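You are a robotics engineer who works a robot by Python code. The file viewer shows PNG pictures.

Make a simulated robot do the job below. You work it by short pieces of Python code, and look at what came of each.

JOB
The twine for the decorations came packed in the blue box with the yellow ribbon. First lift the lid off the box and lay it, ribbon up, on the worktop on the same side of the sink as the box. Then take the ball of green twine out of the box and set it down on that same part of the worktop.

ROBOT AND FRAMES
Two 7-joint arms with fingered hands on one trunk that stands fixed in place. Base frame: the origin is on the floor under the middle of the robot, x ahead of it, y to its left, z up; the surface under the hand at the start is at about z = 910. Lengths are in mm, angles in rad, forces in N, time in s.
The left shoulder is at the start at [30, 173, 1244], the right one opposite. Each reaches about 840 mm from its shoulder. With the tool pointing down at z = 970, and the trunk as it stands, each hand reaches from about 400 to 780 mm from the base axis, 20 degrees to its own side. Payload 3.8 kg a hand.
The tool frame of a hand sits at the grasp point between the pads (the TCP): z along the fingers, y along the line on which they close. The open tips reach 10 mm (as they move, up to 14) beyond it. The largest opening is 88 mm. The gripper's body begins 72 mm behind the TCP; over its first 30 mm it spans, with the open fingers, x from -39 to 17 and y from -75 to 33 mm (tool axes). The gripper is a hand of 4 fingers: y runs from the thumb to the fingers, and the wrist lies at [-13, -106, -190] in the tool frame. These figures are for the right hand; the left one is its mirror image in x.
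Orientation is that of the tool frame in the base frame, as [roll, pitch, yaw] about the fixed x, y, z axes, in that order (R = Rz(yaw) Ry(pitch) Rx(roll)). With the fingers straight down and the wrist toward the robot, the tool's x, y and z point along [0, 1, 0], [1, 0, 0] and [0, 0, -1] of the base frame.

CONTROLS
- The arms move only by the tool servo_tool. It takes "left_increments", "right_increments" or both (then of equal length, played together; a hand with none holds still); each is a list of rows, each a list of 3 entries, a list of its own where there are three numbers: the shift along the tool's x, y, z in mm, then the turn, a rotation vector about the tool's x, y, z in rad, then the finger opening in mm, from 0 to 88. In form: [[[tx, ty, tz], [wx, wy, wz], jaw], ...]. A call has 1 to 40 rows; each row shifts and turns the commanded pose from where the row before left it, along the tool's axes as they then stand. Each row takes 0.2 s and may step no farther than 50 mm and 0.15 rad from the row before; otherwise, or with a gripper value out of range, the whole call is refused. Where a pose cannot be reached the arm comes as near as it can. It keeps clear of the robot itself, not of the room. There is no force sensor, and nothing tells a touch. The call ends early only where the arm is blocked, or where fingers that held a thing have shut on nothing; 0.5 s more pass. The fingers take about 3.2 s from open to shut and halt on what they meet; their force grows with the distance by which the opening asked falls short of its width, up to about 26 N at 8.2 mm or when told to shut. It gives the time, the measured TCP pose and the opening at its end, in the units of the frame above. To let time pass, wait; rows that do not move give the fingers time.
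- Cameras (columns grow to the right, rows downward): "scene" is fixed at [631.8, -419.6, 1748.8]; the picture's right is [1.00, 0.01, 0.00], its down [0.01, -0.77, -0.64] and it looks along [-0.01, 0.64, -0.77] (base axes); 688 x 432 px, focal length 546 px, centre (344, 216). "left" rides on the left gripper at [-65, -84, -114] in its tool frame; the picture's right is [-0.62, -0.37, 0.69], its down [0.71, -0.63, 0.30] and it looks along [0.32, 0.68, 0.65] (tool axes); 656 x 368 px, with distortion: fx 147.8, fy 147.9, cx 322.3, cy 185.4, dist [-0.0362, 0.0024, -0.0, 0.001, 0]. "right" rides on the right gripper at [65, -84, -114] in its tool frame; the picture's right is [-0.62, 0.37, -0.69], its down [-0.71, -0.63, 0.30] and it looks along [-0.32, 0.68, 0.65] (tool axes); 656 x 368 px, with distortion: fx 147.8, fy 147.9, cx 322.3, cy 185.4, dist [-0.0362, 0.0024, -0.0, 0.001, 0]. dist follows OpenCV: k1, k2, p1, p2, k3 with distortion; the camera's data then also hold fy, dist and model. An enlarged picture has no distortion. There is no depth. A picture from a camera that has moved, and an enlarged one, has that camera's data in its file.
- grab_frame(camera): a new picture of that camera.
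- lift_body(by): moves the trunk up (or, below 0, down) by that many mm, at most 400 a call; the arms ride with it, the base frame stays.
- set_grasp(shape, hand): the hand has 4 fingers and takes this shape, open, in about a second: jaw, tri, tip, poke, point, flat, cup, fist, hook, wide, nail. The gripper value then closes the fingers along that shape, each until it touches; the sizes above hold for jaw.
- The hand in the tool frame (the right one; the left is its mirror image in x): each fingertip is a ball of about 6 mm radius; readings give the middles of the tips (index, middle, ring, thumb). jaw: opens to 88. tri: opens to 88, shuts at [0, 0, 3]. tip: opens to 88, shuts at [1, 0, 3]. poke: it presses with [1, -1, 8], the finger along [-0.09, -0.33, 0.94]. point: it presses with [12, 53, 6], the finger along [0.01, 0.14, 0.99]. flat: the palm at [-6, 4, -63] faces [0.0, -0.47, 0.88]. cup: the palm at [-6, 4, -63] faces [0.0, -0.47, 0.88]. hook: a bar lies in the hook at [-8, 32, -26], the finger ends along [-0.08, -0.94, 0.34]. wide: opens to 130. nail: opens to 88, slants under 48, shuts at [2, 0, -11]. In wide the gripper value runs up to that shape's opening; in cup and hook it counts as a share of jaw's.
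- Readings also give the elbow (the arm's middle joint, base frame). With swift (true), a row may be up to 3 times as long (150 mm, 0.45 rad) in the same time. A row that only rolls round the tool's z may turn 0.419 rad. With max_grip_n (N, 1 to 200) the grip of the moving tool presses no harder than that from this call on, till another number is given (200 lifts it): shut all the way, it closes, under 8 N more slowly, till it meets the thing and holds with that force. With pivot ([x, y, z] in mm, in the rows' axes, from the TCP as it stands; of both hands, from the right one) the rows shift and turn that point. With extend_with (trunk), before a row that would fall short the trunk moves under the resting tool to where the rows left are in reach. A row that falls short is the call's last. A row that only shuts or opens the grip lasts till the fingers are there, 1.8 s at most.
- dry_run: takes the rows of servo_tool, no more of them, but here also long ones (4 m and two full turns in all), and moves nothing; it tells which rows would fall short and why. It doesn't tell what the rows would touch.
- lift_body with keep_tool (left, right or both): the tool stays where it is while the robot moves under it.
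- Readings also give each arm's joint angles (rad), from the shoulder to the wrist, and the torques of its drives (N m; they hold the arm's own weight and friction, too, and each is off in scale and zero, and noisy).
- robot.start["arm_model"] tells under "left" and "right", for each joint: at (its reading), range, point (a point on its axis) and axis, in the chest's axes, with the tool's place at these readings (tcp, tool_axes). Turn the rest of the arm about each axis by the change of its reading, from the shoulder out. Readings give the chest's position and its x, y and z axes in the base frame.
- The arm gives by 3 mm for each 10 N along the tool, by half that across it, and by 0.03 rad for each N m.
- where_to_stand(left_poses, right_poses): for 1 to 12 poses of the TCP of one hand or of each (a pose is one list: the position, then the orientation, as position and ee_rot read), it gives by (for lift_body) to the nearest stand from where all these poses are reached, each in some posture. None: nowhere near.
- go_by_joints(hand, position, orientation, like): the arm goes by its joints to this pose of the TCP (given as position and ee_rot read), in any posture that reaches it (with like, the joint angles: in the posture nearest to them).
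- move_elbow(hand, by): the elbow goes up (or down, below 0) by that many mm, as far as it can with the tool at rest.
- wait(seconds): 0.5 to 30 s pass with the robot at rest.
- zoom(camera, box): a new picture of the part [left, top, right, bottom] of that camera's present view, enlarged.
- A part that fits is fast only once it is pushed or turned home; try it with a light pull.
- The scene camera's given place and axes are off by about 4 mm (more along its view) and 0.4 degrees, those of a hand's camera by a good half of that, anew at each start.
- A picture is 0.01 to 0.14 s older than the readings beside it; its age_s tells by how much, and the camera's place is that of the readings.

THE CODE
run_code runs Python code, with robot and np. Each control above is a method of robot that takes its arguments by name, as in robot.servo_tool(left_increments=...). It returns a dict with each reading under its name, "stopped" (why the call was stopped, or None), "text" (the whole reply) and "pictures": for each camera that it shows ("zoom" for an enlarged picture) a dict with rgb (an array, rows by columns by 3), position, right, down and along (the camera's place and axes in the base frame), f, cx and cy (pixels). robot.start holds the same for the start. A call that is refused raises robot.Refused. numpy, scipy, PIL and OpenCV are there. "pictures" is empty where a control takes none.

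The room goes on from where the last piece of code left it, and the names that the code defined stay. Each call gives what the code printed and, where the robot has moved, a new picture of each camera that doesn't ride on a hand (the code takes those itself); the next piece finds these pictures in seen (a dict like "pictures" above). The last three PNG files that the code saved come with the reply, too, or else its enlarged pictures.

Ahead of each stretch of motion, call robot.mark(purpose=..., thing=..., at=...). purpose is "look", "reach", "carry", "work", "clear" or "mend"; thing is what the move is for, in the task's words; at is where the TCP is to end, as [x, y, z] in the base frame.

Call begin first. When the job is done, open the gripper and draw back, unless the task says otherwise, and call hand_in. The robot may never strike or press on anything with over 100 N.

Request:
begin()

```text
The code runs in /workdir/runs/start0.
clock: 0.0
left_position: [443.9, 382.6, 1220.3]
left_ee_rot: [-3.141, -0.001, 1.571]
left_grip_width: 87.4
left_shape: jaw
left_fingertips: [[-4.9, 48.9, 0.8], [8.9, 50.0, 2.5], [22.9, 50.3, -0.4], [0.1, -50.1, 1.0]]
left_joint angles: [0.401, 0.063, -0.059, 1.92, 0.058, 0.436, -0.621]
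left_joint torques: [-1.3, -10.45, 1.48, -5.9, 0.2, -0.5, 0.03]
left_elbow: [79.7, 306.0, 1537.0]
right_position: [523.1, 52.7, 1180.0]
right_ee_rot: [3.142, -0.001, 1.569]
right_grip_width: 87.3
right_shape: jaw
right_fingertips: [[5.4, 49.0, 1.9], [-8.9, 50.2, 3.0], [-22.5, 50.3, -0.7], [-0.4, -50.0, 0.6]]
right_joint angles: [-0.447, 0.663, 0.161, 1.716, -1.229, 0.731, 1.389]
right_joint torques: [-4.47, -12.28, 2.37, -5.28, -0.39, -0.04, 0.09]
right_elbow: [230.7, -155.4, 1499.8]
trunk travel left (down, up): [-251.0, 339.0]
chest position: [-0.3, 0.0, 1243.7]
chest axes: [[1.0, -0.0004, -0.0002], [0.0004, 1.0, -0.0001], [0.0002, 0.0001, 1.0]]
at 0 s; pictures: scene
```

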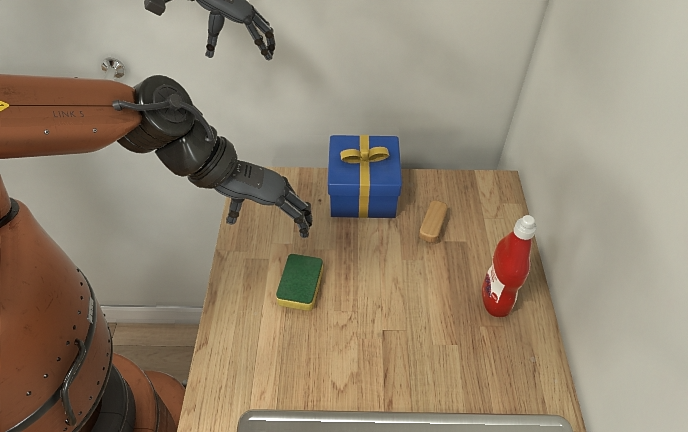

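```python
from PIL import Image
print(robot.start.keys())
print(robot.start['arm_model'])
p=robot.start['pictures']['scene']
print({k:v for k,v in p.items() if k!='rgb'})
z=robot.zoom(camera='scene',box=[310,120,420,230])
zp=z['pictures']['zoom']
print({k:v for k,v in zp.items() if k!='rgb'}, zp['rgb'].shape)
Image.fromarray(zp['rgb']).save('z1.png')
r=robot.grab_frame(camera='right')['pictures']['right']
l=robot.grab_frame(camera='left')['pictures']['left']
Image.fromarray(r['rgb']).resize((1312,736),Image.LANCZOS).save('r.png')
Image.fromarray(l['rgb']).resize((1312,736),Image.LANCZOS).save('l.png')
print({k:v for k,v in r.items() if k!='rgb'})
print({k:v for k,v in l.items() if k!='rgb'})
```

```text
dict_keys(['stopped', 'text', 'clock', 'left_position', 'left_ee_rot', 'left_grip_width', 'left_shape', 'left_fingertips', 'left_joint angles', 'left_joint torques', 'left_elbow', 'right_position', 'right_ee_rot', 'right_grip_width', 'right_shape', 'right_fingertips', 'right_joint angles', 'right_joint torques', 'right_elbow', 'trunk travel left (down, up)', 'chest position', 'chest axes', 'pictures', 'arm_model'])
{'left': {'at': [0.40108, 0.06336, -0.05899, 1.92056, 0.05847, 0.43633, -0.62064], 'range': [[-2.25147, 2.25147], [-1.46608, 2.05949], [-2.56563, 2.56563], [0.03491, 2.56563], [-2.86234, 2.86234], [-2.00713, 2.00713], [-3.00197, 3.00197]], 'point': [[29.7, 119.1, -148.3], [29.7, 173.3, 0.3], [35.3, 208.6, 90.1], [80.2, 305.1, 292.3], [171.1, 345.5, 271.5], [337.1, 395.1, 167.0], [379.2, 395.1, 111.1]], 'axis': [[-0.0002, 0.3428, 0.9394], [-0.3903, 0.8649, -0.3157], [-0.0581, -0.3653, -0.9291], [-0.4437, 0.8431, -0.3038], [-0.8203, -0.2455, 0.5166], [-0.4641, 0.8137, -0.35], [-0.602, 0.0002, 0.7985]], 'slides': [False, False, False, False, False, False, False],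 'tcp': [443.0, 382.5, -22.8], 'tool_axes': [[0.0004, 1.0, 0.0001], [1.0, -0.0004, 0.0003], [0.0003, 0.0001, -1.0]]}, 'right': {'at': [-0.44646, 0.66357, 0.16144, 1.71531, -1.22871, 0.73059, 1.38963], 'range': [[-2.25147, 2.25147], [-1.46608, 2.05949], [-2.56563, 2.56563], [0.03491, 2.56563], [-2.86234, 2.86234], [-2.00713, 2.00713], [-3.00197, 3.00197]], 'point': [[29.7, -119.3, -148.3], [29.7, -173.6, 0.2], [83.4, -175.6, 80.7], [231.2, -156.7, 253.9], [305.9, -91.6, 231.3], [416.3, 41.2, 125.8], [458.4, 41.2, 69.9]], 'axis': [[0.0002, 0.343, -0.9393], [-0.4318, 0.8473, 0.3093], [0.5554, -0.0204, 0.8314], [-0.5404, 0.751, 0.3795], [0.5455, 0.6561, -0.5215], [-0.7848, 0.1814, -0.5926], [0.6026, -0.0001, -0.7981]], 'slides': [False, False, False, False, False, False, False], 'tcp': [522.4, 53.8, -63.9], 'tool_axes': [[0.0011, 1.0, 0.0007], [1.0, -0.0011, 0.001], [0.001, 0.0007, -1.0]]}}
{'position': array([ 631.8, -419.6, 1748.8]), 'right': array([0.9999, 0.0102, 0.    ]), 'down': array([ 0.0078, -0.7667, -0.6419]), 'along': array([-0.0066,  0.6419, -0.7668]), 'f': 546.4, 'cx': 344.0, 'cy': 216.0, 'age_s': 0.023}
{'position': array([ 631.8, -419.6, 1748.8]), 'right': array([0.9999, 0.0102, 0.    ]), 'down': array([ 0.0078, -0.7667, -0.6419]), 'along': array([-0.0066,  0.6419, -0.7668]), 'f': 2146.0, 'cx': 261.5, 'cy': 377.0, 'age_s': 0.023} (432, 688, 3)
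{'position': array([ 439.4,  118.6, 1293.2]), 'right': array([ 0.3662, -0.6199,  0.694 ]), 'down': array([-0.6306, -0.7138, -0.3049]), 'along': array([ 0.6843, -0.326 , -0.6523]), 'f': 147.8, 'cx': 322.3, 'cy': 185.4, 'fy': 147.9, 'dist': array([-0.0362,  0.0024, -0.    ,  0.001 ,  0.    ]), 'model': 'radial', 'age_s': 0.047}
{'position': array([ 359.1,  318.5, 1334. ]), 'right': array([-0.3678, -0.6207, -0.6924]), 'down': array([-0.6297,  0.7141, -0.3056]), 'along': array([ 0.6841,  0.3236, -0.6536]), 'f': 147.8, 'cx': 322.3, 'cy': 185.4, 'fy': 147.9, 'dist': array([-0.0362,  0.0024, -0.    ,  0.001 ,  0.    ]), 'model': 'radial', 'age_s': 0.029}
at 0 s; pictures: z1.png, r.png, l.png
```

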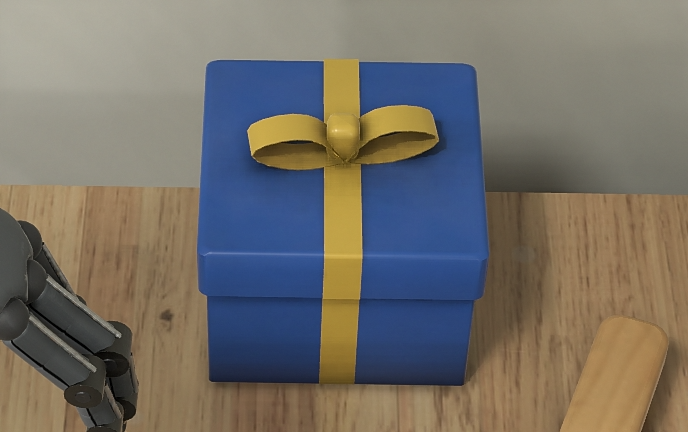

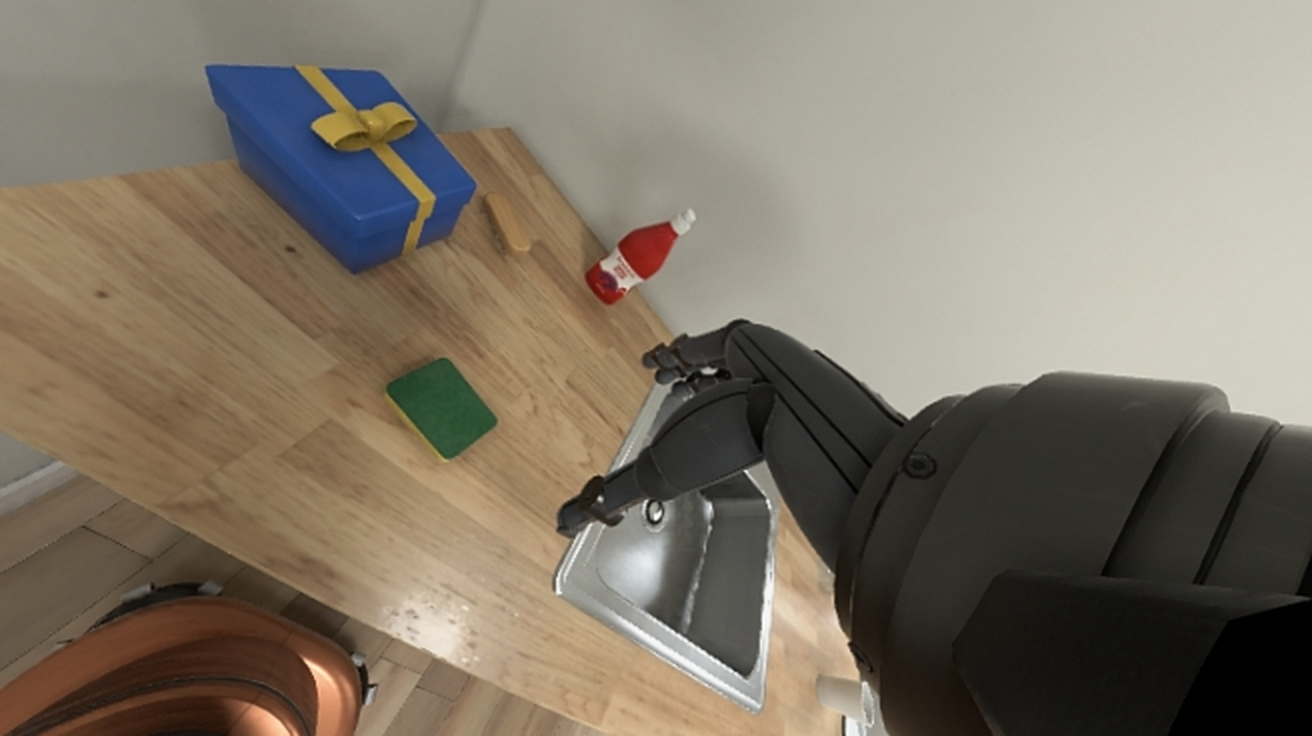

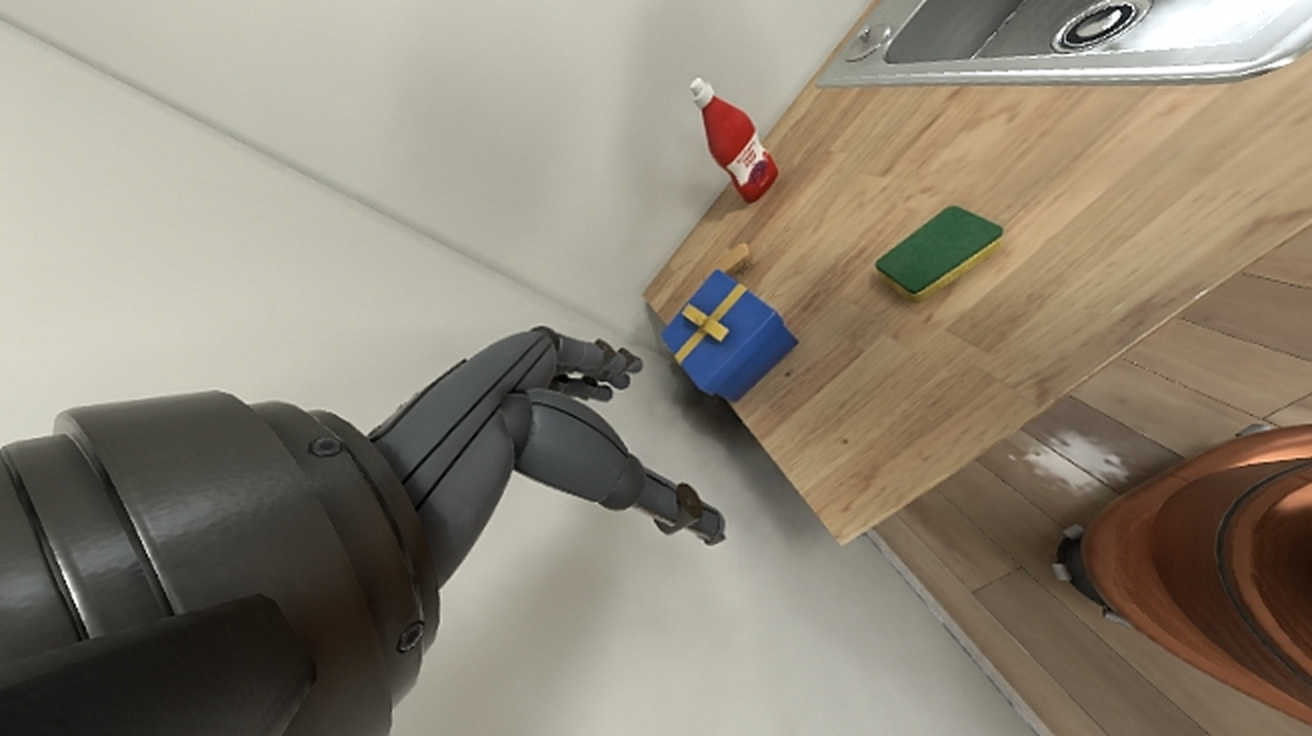

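```python
import cv2
from scipy.spatial.transform import Rotation as Rot
def ray(p,u,v):
    if 'dist' in p and p.get('dist') is not None:
        K=np.array([[p['f'],0,p['cx']],[0,p.get('fy',p['f']),p['cy']],[0,0,1.]])
        x,y=cv2.undistortPointsIter(np.array([[[u,v]]],float),K,np.array(p['dist'],float),None,None,(3,100,1e-9))[0,0]
    else:
        x=(u-p['cx'])/p['f'];y=(v-p['cy'])/p.get('fy',p['f'])
    d=x*p['right']+y*p['down']+p['along']
    return np.array(p['position'],float),d/np.linalg.norm(d)
def onz(p,u,v,z):
    o,d=ray(p,u,v);return o+d*(z-o[2])/d[2]
def tri(*obs):
    A=np.zeros((3,3));b=np.zeros(3);rs=[]
    for p,u,v in obs:
        o,d=ray(p,u,v);M=np.eye(3)-np.outer(d,d);A+=M;b+=M@o;rs.append((o,M))
    X=np.linalg.solve(A,b)
    return X.round(1),[round(float(np.linalg.norm(M@(X-o))),1) for o,M in rs]
def proj(p,X):
    d=np.array(X,float)-p['position'];c=np.array([d@p['right'],d@p['down'],d@p['along']])
    if p.get('dist') is not None:
        K=np.array([[p['f'],0,p['cx']],[0,p.get('fy',p['f']),p['cy']],[0,0,1.]])
        return cv2.projectPoints(c[None],np.zeros(3),np.zeros(3),K,np.array(p['dist'],float))[0][0,0]
    return np.array([p['cx']+p['f']*c[0]/c[2],p['cy']+p.get('fy',p['f'])*c[1]/c[2]])
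def Z(cam,box,name,s=2):
    q=robot.zoom(camera=cam,box=box)['pictures']['zoom']
    im=Image.fromarray(q['rgb']);im.resize((im.width*s,im.height*s),Image.LANCZOS).save(name)
    print(name,q['rgb'].shape,{k:v for k,v in q.items() if k!='rgb'})
    return q
zs0=zp
zr=Z('right',[95,20,250,145],'zr.png')
zl=Z('left',[320,125,410,210],'zl.png')
zs=Z('scene',[335,135,395,175],'zs.png')
```

```text
zr.png (373, 656, 3) {'position': array([ 439.4,  118.6, 1293.2]), 'right': array([ 0.3662, -0.6199,  0.694 ]), 'down': array([-0.6306, -0.7138, -0.3049]), 'along': array([ 0.6843, -0.326 , -0.6523]), 'f': 374.9, 'cx': 749.6, 'cy': 476.6, 'age_s': 0.047}
zl.png (373, 656, 3) {'position': array([ 359.1,  318.5, 1334. ]), 'right': array([-0.3678, -0.6207, -0.6924]), 'down': array([-0.6297,  0.7141, -0.3056]), 'along': array([ 0.6841,  0.3236, -0.6536]), 'f': 638.5, 'cx': 140.3, 'cy': 265.3, 'age_s': 0.029}
zs.png (432, 688, 3) {'position': array([ 631.8, -419.6, 1748.8]), 'right': array([0.9999, 0.0102, 0.    ]), 'down': array([ 0.0078, -0.7667, -0.6419]), 'along': array([-0.0066,  0.6419, -0.7668]), 'f': 5901.6, 'cx': 117.2, 'cy': 874.8, 'age_s': 0.023}
at 0 s; pictures: zr.png, zl.png, zs.png
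```

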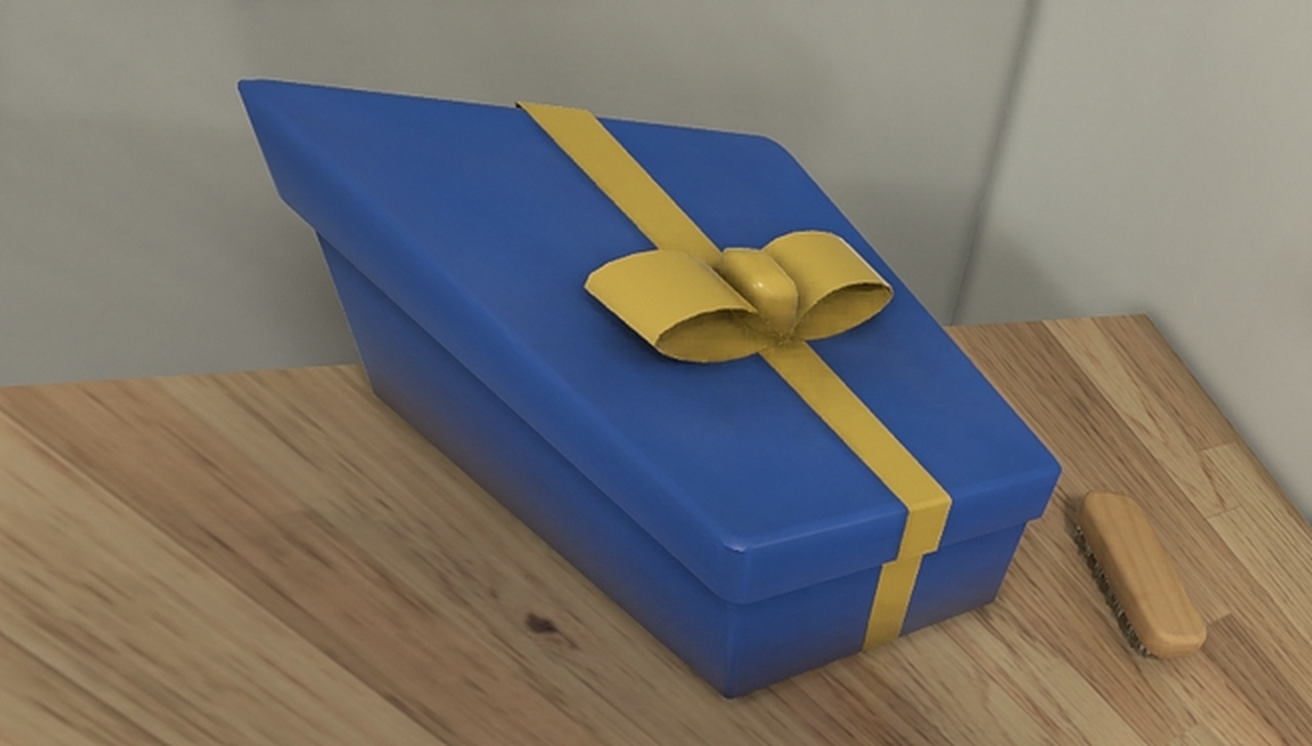

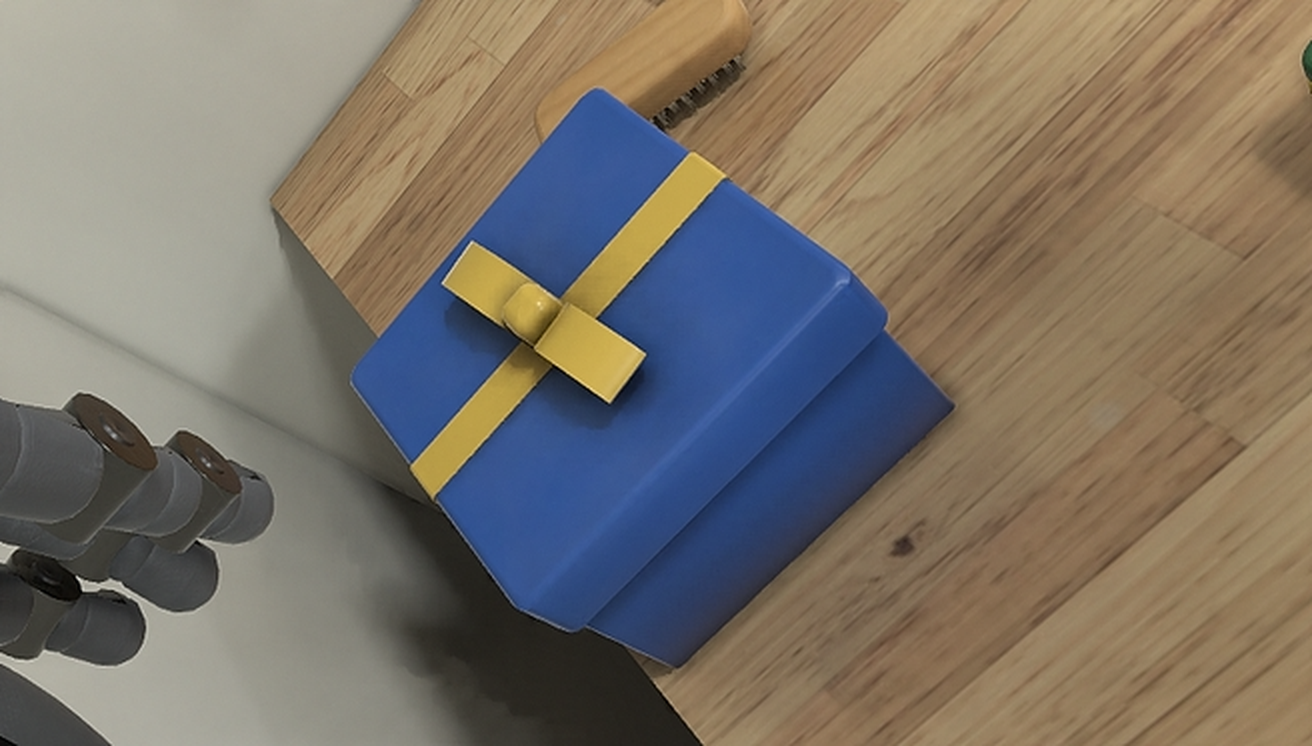

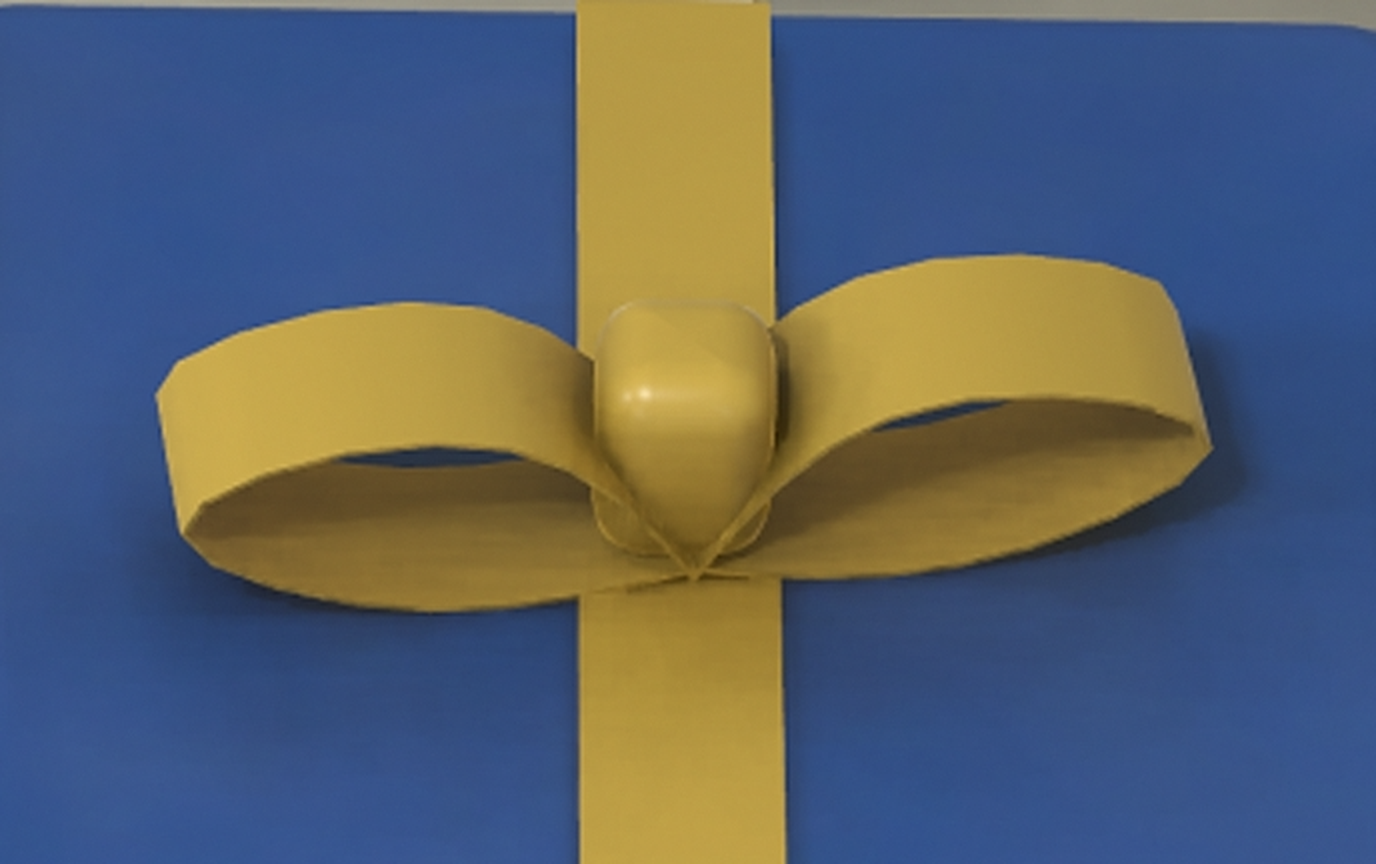

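```python
h=lambda p,u,v:(p,u/2,v/2)
print('lid near-x, -y top',tri((zs0,199,254),h(zr,737,549),h(zl,848,278)))
print('lid far-x, -y top',tri((zs0,489,257),h(zr,1060,467),h(zl,595,86)))
print('lid near-x, +y top',tri((zs0,207,60),h(zr,238,80),h(zl,518,610)))
print('lid far-x, +y top',tri((zs0,475,64),h(zr,775,137),h(zl,348,380)))
print('lid near-x, -y bottom',tri((zs0,199,294),h(zr,735,604),h(zl,888,322)))
print('box near-x, -y bottom',tri((zs0,210,382),h(zr,730,697),h(zl,956,406)))
print('box far-x, -y bottom',tri((zs0,466,385),h(zr,995,602)))
print('box near-x, +y bottom',tri(h(zr,374,390),h(zl,678,668)))
print('ribbon -y, near',tri((zs0,324,254),h(zr,911,510),h(zl,724,178)))
print('ribbon -y, far',tri((zs0,362,254),h(zr,950,500),h(zl,692,153)))
print('ribbon +y, near',tri((zs0,324,59),h(zr,517,102),h(zl,434,497)))
print('ribbon +y, far',tri((zs0,359,59),h(zr,589,110),h(zl,411,467)))
print('bow near tip -y',tri(h(zs,183,535),h(zr,657,346),h(zl,646,355)))
print('bow near tip +y',tri(h(zs,157,397),h(zr,585,287),h(zl,611,403)))
print('bow far tip -y',tri(h(zs,1211,447),h(zr,893,291),h(zl,472,241)))
print('knot top',tri(h(zs,686,350),h(zr,755,268),h(zl,527,305)))
print('bow base -y',tri(h(zs,695,578),h(zr,783,342)))
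print('knot wood',tri((zs0,166,316),h(zr,541,624),h(zl,904,545)))
print('table corner',tri((p,517.5,170.5),h(zr,1146,314),h(zl,272,204)))
for n,uv in dict(sp1=(276,303),sp2=(313,310),sp3=(323,265),sp4=(289,260),br1=(420,238),br2=(447,208),bot=(497,312),sink1=(240,410),sink2=(560,415),t1=(228,167),t2=(180,430),t3=(583,430)).items():
    print(n,onz(p,*uv,910).round())
```

```text
lid near-x, -y top (array([ 596. ,  283.9, 1003. ]), [2.6, 2.3, 0.3])
lid far-x, -y top (array([ 733.2,  283.3, 1003.5]), [2.6, 3.0, 0.7])
lid near-x, +y top (array([ 596.1,  421.6, 1003.8]), [3.1, 2.2, 1.0])
lid far-x, +y top (array([ 734.6,  422.8, 1002. ]), [3.4, 3.3, 0.7])
lid near-x, -y bottom (array([595.6, 284.1, 973.9]), [2.5, 2.5, 0.4])
box near-x, -y bottom (array([599.1, 286.7, 904. ]), [2.3, 3.1, 0.8])
box far-x, -y bottom (array([730.4, 286.3, 903.4]), [2.2, 2.2])
box near-x, +y bottom (array([597.3, 416.7, 909.1]), [1.6, 1.6])
ribbon -y, near (array([ 655.4,  281.9, 1005.3]), [2.2, 1.9, 0.5])
ribbon -y, far (array([ 673.1,  281.8, 1005.3]), [1.9, 1.7, 0.2])
ribbon +y, near (array([ 655.9,  422.4, 1004.5]), [3.0, 2.9, 0.2])
ribbon +y, far (array([ 674.3,  422.4, 1004.7]), [3.1, 2.9, 0.5])
bow near tip -y (array([ 620.3,  337.1, 1016.5]), [2.5, 2.6, 0.2])
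bow near tip +y (array([ 617.4,  354.9, 1016.5]), [2.6, 2.8, 0.2])
bow far tip -y (array([ 712.1,  349.4, 1018.2]), [3.9, 3.0, 1.0])
knot top (array([ 663.9,  351.8, 1025.6]), [2.5, 3.0, 0.6])
bow base -y (array([ 665.9,  343.6, 1005.7]), [2.8, 2.8])
knot wood (array([574.4, 331.5, 904.2]), [2.1, 2.8, 0.7])
table corner (array([1002.5,  427.1,  902.1]), [3.9, 4.3, 1.8])
sp1 [507.  81. 910.]
sp2 [573.  68. 910.]
sp3 [587. 163. 910.]
sp4 [523. 174. 910.]
br1 [772. 229. 910.]
br2 [833. 306. 910.]
bot [894.  67. 910.]
sink1 [ 468. -109.  910.]
sink2 [ 960. -112.  910.]
t1 [372. 418. 910.]
t2 [ 382. -141.  910.]
t3 [ 989. -134.  910.]
at 0 s; pictures: none, as the robot has not moved
```

```python
from scipy.spatial.transform import Slerp
from scipy.interpolate import CubicSpline
st=robot.start
def pose(s,hand='left'):
    return np.array(s[hand+'_position'],float),Rot.from_euler('xyz',s[hand+'_ee_rot'])
def ori(az,tilt=0,pitch=0):
    a=np.radians(az);y=np.array([np.cos(a),np.sin(a),0]);z=np.array([0,0,-1.]);x=np.cross(y,z)
    return Rot.from_matrix(np.c_[x,y,z])*Rot.from_rotvec([0,np.radians(tilt),0])*Rot.from_rotvec([np.radians(pitch),0,0])
def rows_from(P0,R0,seq):
    rows=[];P,R=P0,R0
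    for Pn,Rn,j in seq:
        rows.append([R.inv().apply(np.array(Pn)-P).tolist(),(R.inv()*Rn).as_rotvec().tolist(),float(j)]);P,R=np.array(Pn,float),Rn
    return rows
def ease(n,ramp=0.25):
    t=(np.arange(n)+.5)/n;v=np.minimum(1,np.minimum(t,1-t)/ramp);s=np.cumsum(v);return s/s[-1]
def bez(pts,s):
    pts=[np.array(q,float) for q in pts]
    while len(pts)>1: pts=[a*(1-s)+b*s for a,b in zip(pts[:-1],pts[1:])]
    return pts[0]
def path(pts,R0,R1,j0,j1,n,ramp=0.25,rs=(0,1)):
    u=np.linspace(0,1,400);C=np.array([bez(pts,t) for t in u]);L=np.r_[0,np.cumsum(np.linalg.norm(np.diff(C,axis=0),axis=1))];L/=L[-1]
    sl=Slerp([0,1],Rot.concatenate([R0,R1]))
    return [(bez(pts,np.interp(s,L,u)),sl(float(np.clip((s-rs[0])/(rs[1]-rs[0]),0,1))),j0+(j1-j0)*s) for s in ease(n,ramp)]
def mx(rows): return round(max(np.linalg.norm(r[0]) for r in rows),1),round(max(np.linalg.norm(r[1]) for r in rows),3)
P0,R0=pose(st)
for az,tilt in [(90,0),(90,-8),(90,-14),(90,-20)]:
    R1=ori(az,tilt)
    seq=path([P0,[640,355,1180],[665,352,1070]],R0,R1,88,44,17)
    seq+=path([[665,352,1070],[665,352,1020]],R1,R1,44,44,4)
    seq+=path([[665,352,1020],[665,352,1085]],R1,R1,44,44,4)
    seq+=path([[665,352,1085],[482,300,1100],[482,300,955]],R1,R1,44,44,12)
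    rows=rows_from(P0,R0,seq)
    print(az,tilt,'wrist',(np.array([665,352,1020])+R1.apply([13,-106,-190])).round(),mx(rows))
    print(robot.dry_run(left_increments=rows)['text'])
```

```text
90 0 wrist [ 652.  246. 1210.] (np.float64(29.7), np.float64(0.123))
left hand would fall short: row 21 (row 21: the arm is stretched; short by 9.0 mm and 0.0 rad; another posture of the arm reaches the last pose; with extend_with the robot looks for a place from which the rows are in reach)
left fingertips at the last pose, as now bent (base frame): [[486.0, 349.0, 954.0], [472.0, 350.0, 953.0], [458.0, 350.0, 956.0], [481.0, 250.0, 955.0]]
90 -8 wrist [ 626.  246. 1206.] (np.float64(29.7), np.float64(0.123))
every row is in reach
left fingertips at the last pose, as now bent (base frame): [[487.0, 348.0, 954.0], [473.0, 349.0, 951.0], [459.0, 349.0, 952.0], [482.0, 249.0, 955.0]]
90 -14 wrist [ 606.  246. 1201.] (np.float64(29.7), np.float64(0.124))
every row is in reach
left fingertips at the last pose, as now bent (base frame): [[487.0, 349.0, 955.0], [474.0, 350.0, 951.0], [460.0, 350.0, 950.0], [482.0, 250.0, 955.0]]
90 -20 wrist [ 588.  246. 1194.] (np.float64(29.7), np.float64(0.125))
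every row is in reach
left fingertips at the last pose, as now bent (base frame): [[487.0, 348.0, 956.0], [474.0, 349.0, 950.0], [460.0, 349.0, 948.0], [481.0, 249.0, 955.0]]
at 0 s; pictures: scene
```

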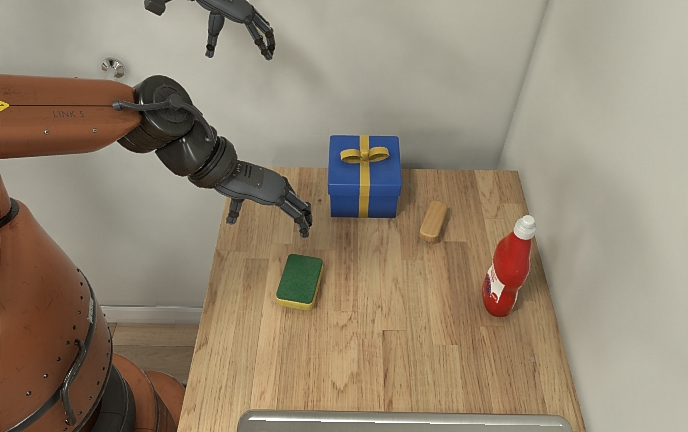

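```python
def show(s):
    print('stopped',s['stopped'])
    for k in ['clock','left_position','left_ee_rot','left_grip_width','left_fingertips','left_joint angles','left_joint torques','left_elbow','right_position','chest position']: print(k,s.get(k))
robot.mark(purpose='reach',thing='lid of the blue box (knot of the ribbon)',at=[665,352,1020])
st=robot.set_grasp(shape='tri',hand='left');show(st)
P0,R0=pose(st)
Rg=ori(91,-11)
pre=np.array([665,352,1062.])
rows=rows_from(P0,R0,path([P0,[650,360,1170],pre],R0,Rg,88,44,17));print(mx(rows))
d=robot.dry_run(left_increments=rows)['text'];print(d)
if 'every row' in d:
    st=robot.servo_tool(left_increments=rows);show(st)
    Pc,Rc=pre.copy(),Rg
    l=robot.grab_frame(camera='left')['pictures']['left']
    c=proj(l,[665,352,1035]);print(c)
    zl1=Z('left',[int(c[0]-80),int(c[1]-50),int(c[0]+80),int(c[1]+50)],'zl.png')
    zs1=Z('scene',[320,110,410,180],'zs.png')
    zr1=Z('right',[140,15,230,95],'zr.png')
```

```text
stopped None
clock 0.9
left_position [443.7, 382.8, 1220.3]
left_ee_rot [-3.141, -0.001, 1.571]
left_grip_width 86.2
left_fingertips [[-6.8, 49.8, 1.6], [6.9, 49.9, 3.9], [21.3, -7.2, -41.9], [0.1, -50.1, 1.0]]
left_joint angles [0.401, 0.063, -0.059, 1.92, 0.058, 0.436, -0.621]
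left_joint torques [-1.38, -10.65, 1.67, -5.95, 0.19, -0.47, 0.02]
left_elbow [79.7, 306.0, 1537.0]
right_position [523.0, 52.9, 1180.0]
chest position [-0.3, 0.0, 1243.7]
(np.float64(22.7), np.float64(0.125))
every row is in reach
left fingertips at the last pose, as now bent (base frame): [[671.0, 401.0, 1062.0], [658.0, 401.0, 1059.0], [636.0, 344.0, 1100.0], [666.0, 301.0, 1062.0]]
stopped None
clock 5.3
left_position [666.3, 351.4, 1064.4]
left_ee_rot [-3.141, 0.192, -3.128]
left_grip_width 44.0
left_fingertips [[-7.2, 28.3, 4.5], [7.6, 28.1, 3.7], [20.9, -5.8, -46.8], [0.6, -27.6, 3.3]]
left_joint angles [-0.176, 1.218, -0.782, 0.864, -0.321, 0.927, 1.738]
left_joint torques [-4.32, -19.8, -1.36, -5.99, -0.46, -0.05, 0.02]
left_elbow [338.3, 177.5, 1336.4]
right_position [522.9, 52.7, 1180.1]
chest position [-0.2, 0.0, 1243.7]
[343.45997652 219.90344326]
zl.png (373, 656, 3) {'position': array([ 707.5,  269.2, 1188.1]), 'right': array([ 0.7457, -0.3576, -0.5623]), 'down': array([-0.6341, -0.6399, -0.434 ]), 'along': array([-0.2047,  0.6802, -0.704 ]), 'f': 538.0, 'cx': 249.9, 'cy': 60.4, 'age_s': 0.044}
zs.png (432, 688, 3) {'position': array([ 631.8, -419.6, 1748.8]), 'right': array([0.9999, 0.0102, 0.    ]), 'down': array([ 0.0078, -0.7667, -0.6419]), 'along': array([-0.0066,  0.6419, -0.7668]), 'f': 3372.3, 'cx': 214.4, 'cy': 654.2, 'age_s': 0.038}
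zr.png (373, 656, 3) {'position': array([ 439.3,  118.7, 1293.3]), 'right': array([ 0.3665, -0.6198,  0.6939]), 'down': array([-0.6307, -0.7138, -0.3045]), 'along': array([ 0.684 , -0.3261, -0.6525]), 'f': 572.8, 'cx': 906.2, 'cy': 733.5, 'age_s': 0.029}
at 5 s; pictures: scene, zl.png, zs.png, zr.png
```

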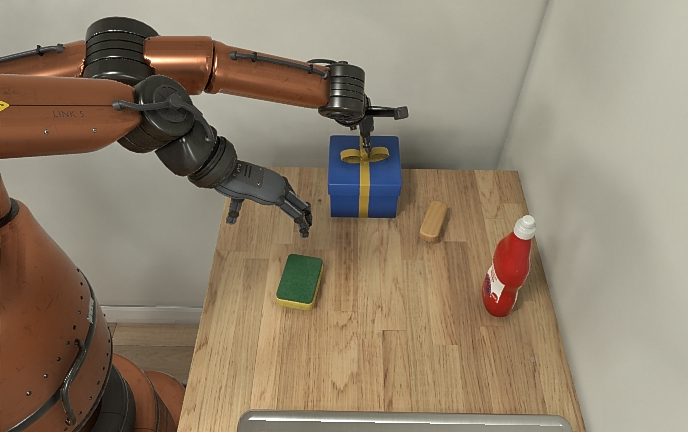

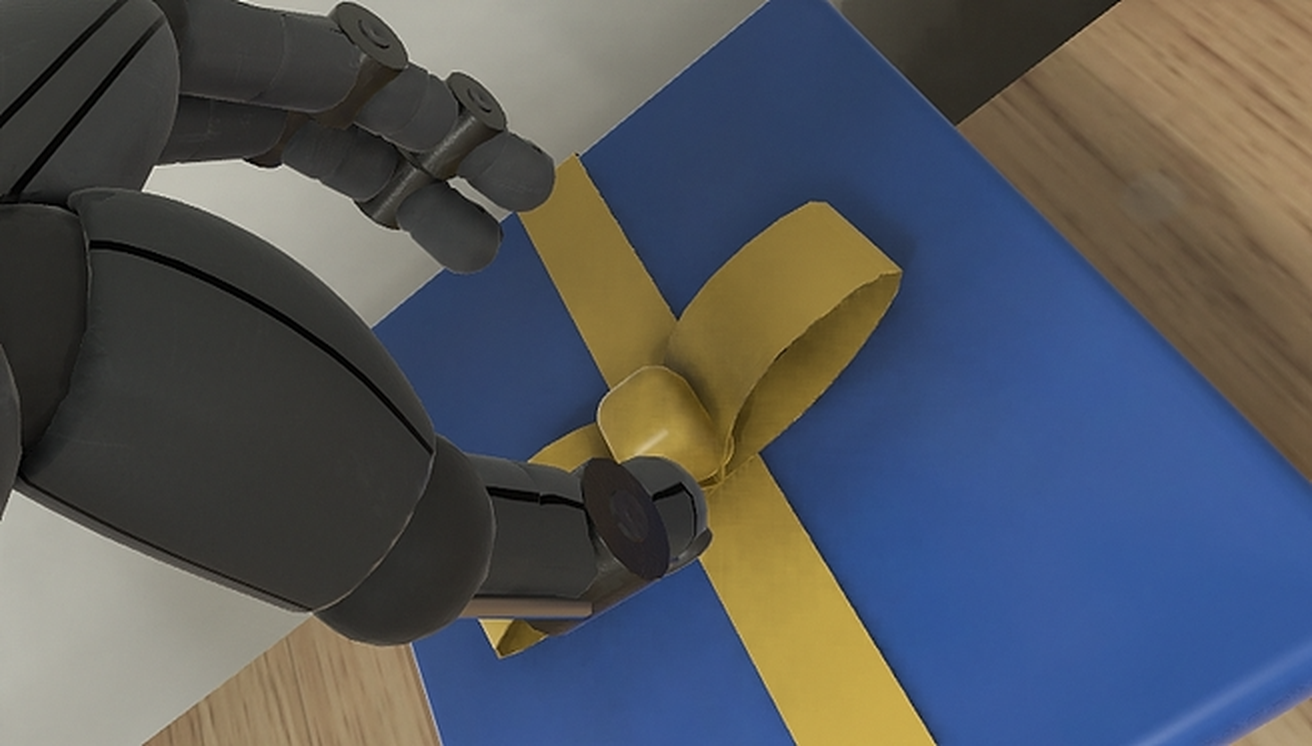

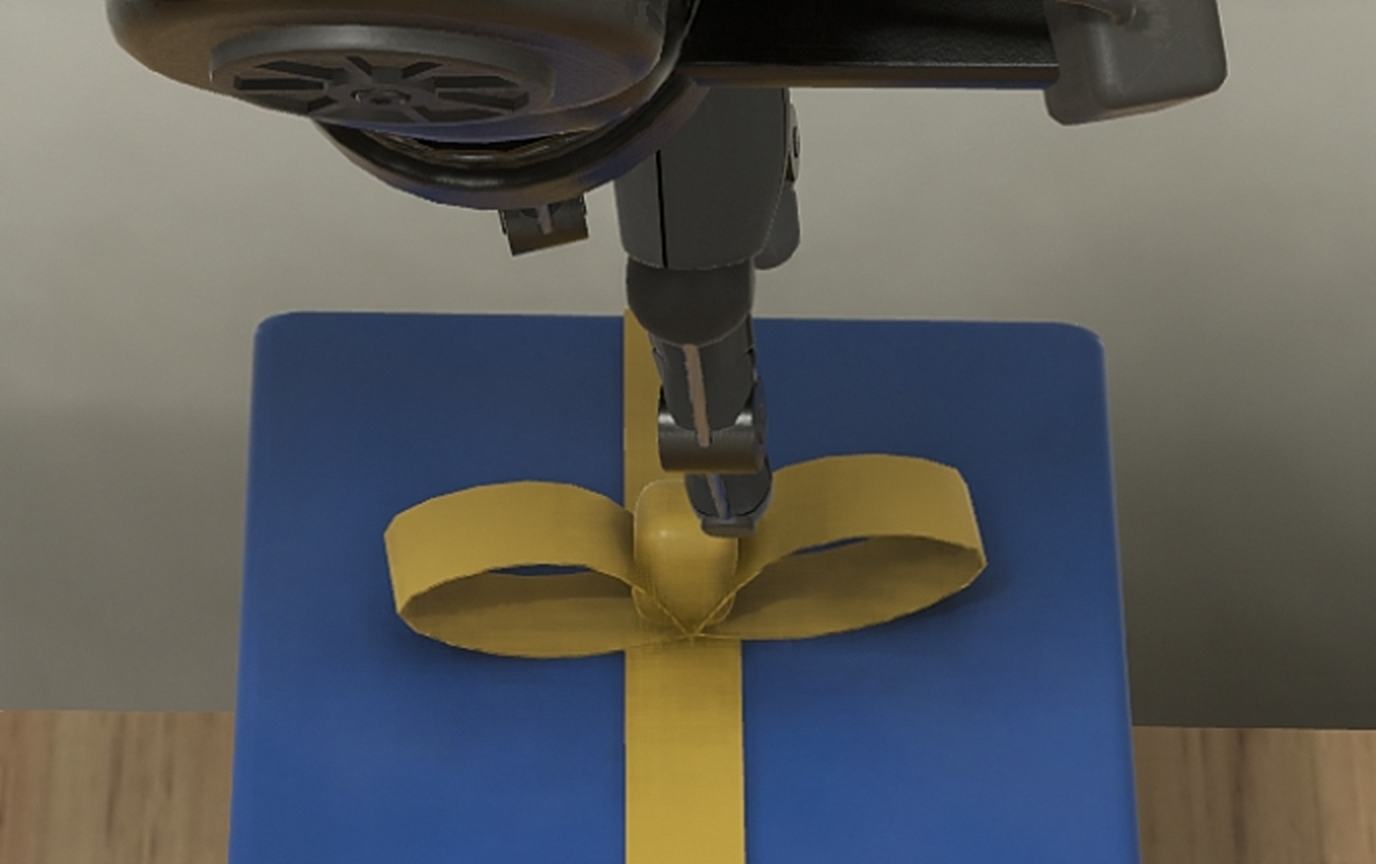

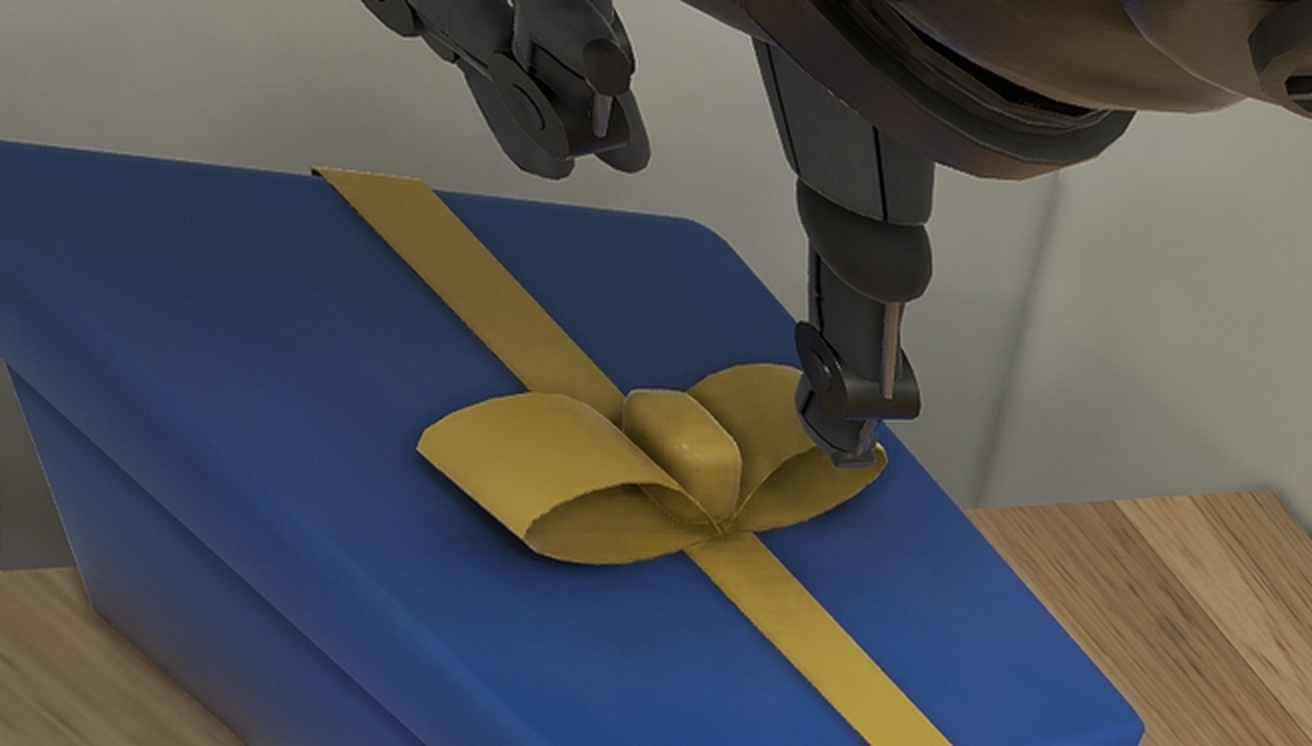

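```python
from scipy.optimize import least_squares
Pm,Rm=pose(st);tips=Pm+Rm.apply(st['left_fingertips']);print(tips.round(1))
for nm,q in [('l',zl1),('s',zs1),('r',zr1)]: print(nm,[(proj(q,t)*2).round().tolist() for t in tips[[0,1,3]]])
S,Lc,Rr='scene','left','right'
obs={
'c1':[(S,zs0,199,254),(Rr,*h(zr,737,549)),(Lc,*h(zl,848,278))],
'b1':[(S,zs0,210,382),(Rr,*h(zr,730,697)),(Lc,*h(zl,956,406))],
'r1':[(S,zs0,324,254),(Rr,*h(zr,911,510)),(Lc,*h(zl,724,178))],
'r2':[(S,zs0,362,254),(Rr,*h(zr,950,500)),(Lc,*h(zl,692,153))],
'r3':[(S,zs0,324,59),(Rr,*h(zr,517,102)),(Lc,*h(zl,434,497)),(Rr,*h(zr1,314,167))],
'r4':[(S,zs0,359,59),(Rr,*h(zr,589,110)),(Lc,*h(zl,411,467)),(Lc,*h(zl1,575,152)),(Rr,*h(zr1,420,179))],
't1':[(S,*h(zs,183,535)),(Rr,*h(zr,657,346)),(Lc,*h(zl,646,355)),(Lc,*h(zl1,500,657)),(Rr,*h(zr1,526,540))],
't2':[(S,*h(zs,157,397)),(Rr,*h(zr,585,287)),(Lc,*h(zl,611,403)),(Rr,*h(zr1,417,448))],
't3':[(S,*h(zs,1211,447)),(Rr,*h(zr,893,291)),(Lc,*h(zl1,902,272)),(Rr,*h(zr1,888,458))],
'base':[(S,*h(zs,695,578)),(Rr,*h(zr1,724,533)),(Lc,*h(zl1,722,483))],
'wood':[(S,zs0,166,316),(Rr,*h(zr,541,624)),(Lc,*h(zl,904,545))],
'corner':[(S,p,517.5,170.5),(Rr,*h(zr,1146,314)),(Lc,*h(zl,272,204))],
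}
known=[(tips[0],Lc,*h(zl1,516,171)),(tips[1],Lc,*h(zl1,463,236)),(tips[3],S,*h(zs1,729,490)),(tips[3],Rr,*h(zr1,838,420))]
def corr(q,e):
    A=np.c_[q['right'],q['down'],q['along']];B=A@Rot.from_rotvec(e[3:]).as_matrix()
    o=dict(q);o['position']=q['position']+A@e[:3];o['right'],o['down'],o['along']=B.T;return o
cams=[S,Lc,Rr]
def BA(obs,known):
    names=list(obs)
    x0=np.r_[np.zeros(18),np.concatenate([tri(*[o[1:] for o in obs[n]])[0] for n in names])]
    def res(x):
        E={c:x[6*i:6*i+6] for i,c in enumerate(cams)};r=[]
        for c in cams:
            k=1 if c==S else .6
            r+=list(E[c][:3]/(k*np.array([3,3,5])))+list(E[c][3:]/(k*0.006))
        def add(X,c,q,u,v,sig):
            o,d=ray(corr(q,E[c]),u,v);r.extend(np.cross(d,X-o)/sig)
        for i,n in enumerate(names):
            for o in obs[n]: add(x[18+3*i:21+3*i],*o,1.2 if n in('corner','c1','b1') else .5)
        for X,*o in known: add(X,*o,1.0)
        return np.array(r)
    s=least_squares(res,x0,x_scale=np.r_[np.tile([1,1,1,.002,.002,.002],3),np.ones(len(x0)-18)])
    print('cost',s.cost,len(s.fun))
    E={c:s.x[6*i:6*i+6] for i,c in enumerate(cams)}
    for c in cams: print(c,E[c][:3].round(1),np.degrees(E[c][3:]).round(2))
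    for i,n in enumerate(names): print(n,s.x[18+3*i:21+3*i].round(1))
    return E
E=BA(obs,known)
```

```text
[[ 673.8  379.8 1061.3]
 [ 659.2  379.4 1059.3]
 [ 636.9  345.2 1106.4]
 [ 666.7  323.8 1061.1]]
l [[541.0, 156.0], [481.0, 219.0], [671.0, 488.0]]
s [[754.0, 198.0], [659.0, 209.0], [714.0, 447.0]]
r [[615.0, 134.0], [534.0, 135.0], [835.0, 422.0]]
cost 16.248665928155656 159
scene [-0.2 -0.8  1.3] [ 0.25 -0.12 -0.22]
left [ 2.9 -1.7  0.3] [ 0.13 -0.29 -0.05]
right [-0.4 -0.2  0.2] [-0.04 -0.02 -0.13]
c1 [ 593.1  282.2 1009.2]
b1 [596.2 284.9 912.2]
r1 [ 651.8  280.5 1011.2]
r2 [ 669.3  280.5 1011.1]
r3 [ 651.9  418.6 1010.9]
r4 [ 670.1  418.9 1010.9]
t1 [ 617.   334.7 1022.5]
t2 [ 613.9  352.1 1022.8]
t3 [ 707.7  347.5 1023.1]
base [ 662.4  341.1 1012.2]
wood [571.7 328.6 912.9]
corner [995.6 424.7 909.2]
at 5 s; pictures: none, as the robot has not moved
```

```python
Pm,Rm=pose(st)
G=np.array([660.3,349.6,1024.])
Rg=ori(92,-10)
robot.mark(purpose='reach',thing='lid of the blue box (knot of the ribbon)',at=G.tolist())
seq=path([Pm,G+[0,0,20],G],Rm,Rg,44,44,5,ramp=.4)
seq=[(a,b,j) for (a,b,_),j in zip(seq,[40,36,36,32,32])]
seq+=[(G,Rg,0)]
rows=rows_from(Pm,Rm,seq);print(mx(rows))
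d=robot.dry_run(left_increments=rows)['text'];print(d)
if 'every row' in d:
    st=robot.servo_tool(left_increments=rows,max_grip_n=16);show(st)
    zl2=Z('left',[270,140,400,230],'zl.png')
    zs2=Z('scene',[320,125,410,195],'zs.png')
    zr2=Z('right',[140,25,230,95],'zr.png')
```

```text
(np.float64(13.7), np.float64(0.009))
every row is in reach
left fingertips at the last pose, as now bent (base frame): [[665.0, 378.0, 1020.0], [651.0, 377.0, 1017.0], [630.0, 342.0, 1065.0], [660.0, 321.0, 1020.0]]
stopped None
clock 8.3
left_position [658.8, 350.2, 1023.3]
left_ee_rot [-3.142, 0.178, -3.105]
left_grip_width 10.6
left_fingertips [[-8.0, 10.8, 2.5], [8.2, 9.6, 2.8], [20.7, -6.0, -49.5], [-0.7, -12.3, 1.7]]
left_joint angles [-0.162, 1.283, -0.787, 0.876, -0.316, 0.892, 1.791]
left_joint torques [-4.7, -19.26, -1.48, -5.5, -0.47, -0.21, 0.06]
left_elbow [345.6, 170.6, 1316.7]
right_position [522.9, 52.7, 1180.1]
chest position [-0.2, -0.1, 1243.7]
zl.png (373, 656, 3) {'position': array([ 705. ,  268.9, 1145.3]), 'right': array([ 0.7459, -0.343 , -0.5709]), 'down': array([-0.6264, -0.6526, -0.4263]), 'along': array([-0.2263,  0.6756, -0.7016]), 'f': 605.4, 'cx': 274.9, 'cy': 188.2, 'age_s': 0.046}
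zs.png (432, 688, 3) {'position': array([ 631.8, -419.6, 1748.8]), 'right': array([0.9999, 0.0102, 0.    ]), 'down': array([ 0.0078, -0.7667, -0.6419]), 'along': array([-0.0066,  0.6419, -0.7668]), 'f': 3372.3, 'cx': 214.4, 'cy': 561.6, 'age_s': 0.04}
zr.png (373, 656, 3) {'position': array([ 439.3,  118.6, 1293.3]), 'right': array([ 0.3664, -0.6199,  0.6939]), 'down': array([-0.6307, -0.7138, -0.3046]), 'along': array([ 0.6841, -0.3261, -0.6525]), 'f': 654.2, 'cx': 986.2, 'cy': 784.8, 'age_s': 0.03}
at 8 s; pictures: scene, zl.png, zs.png, zr.png
```

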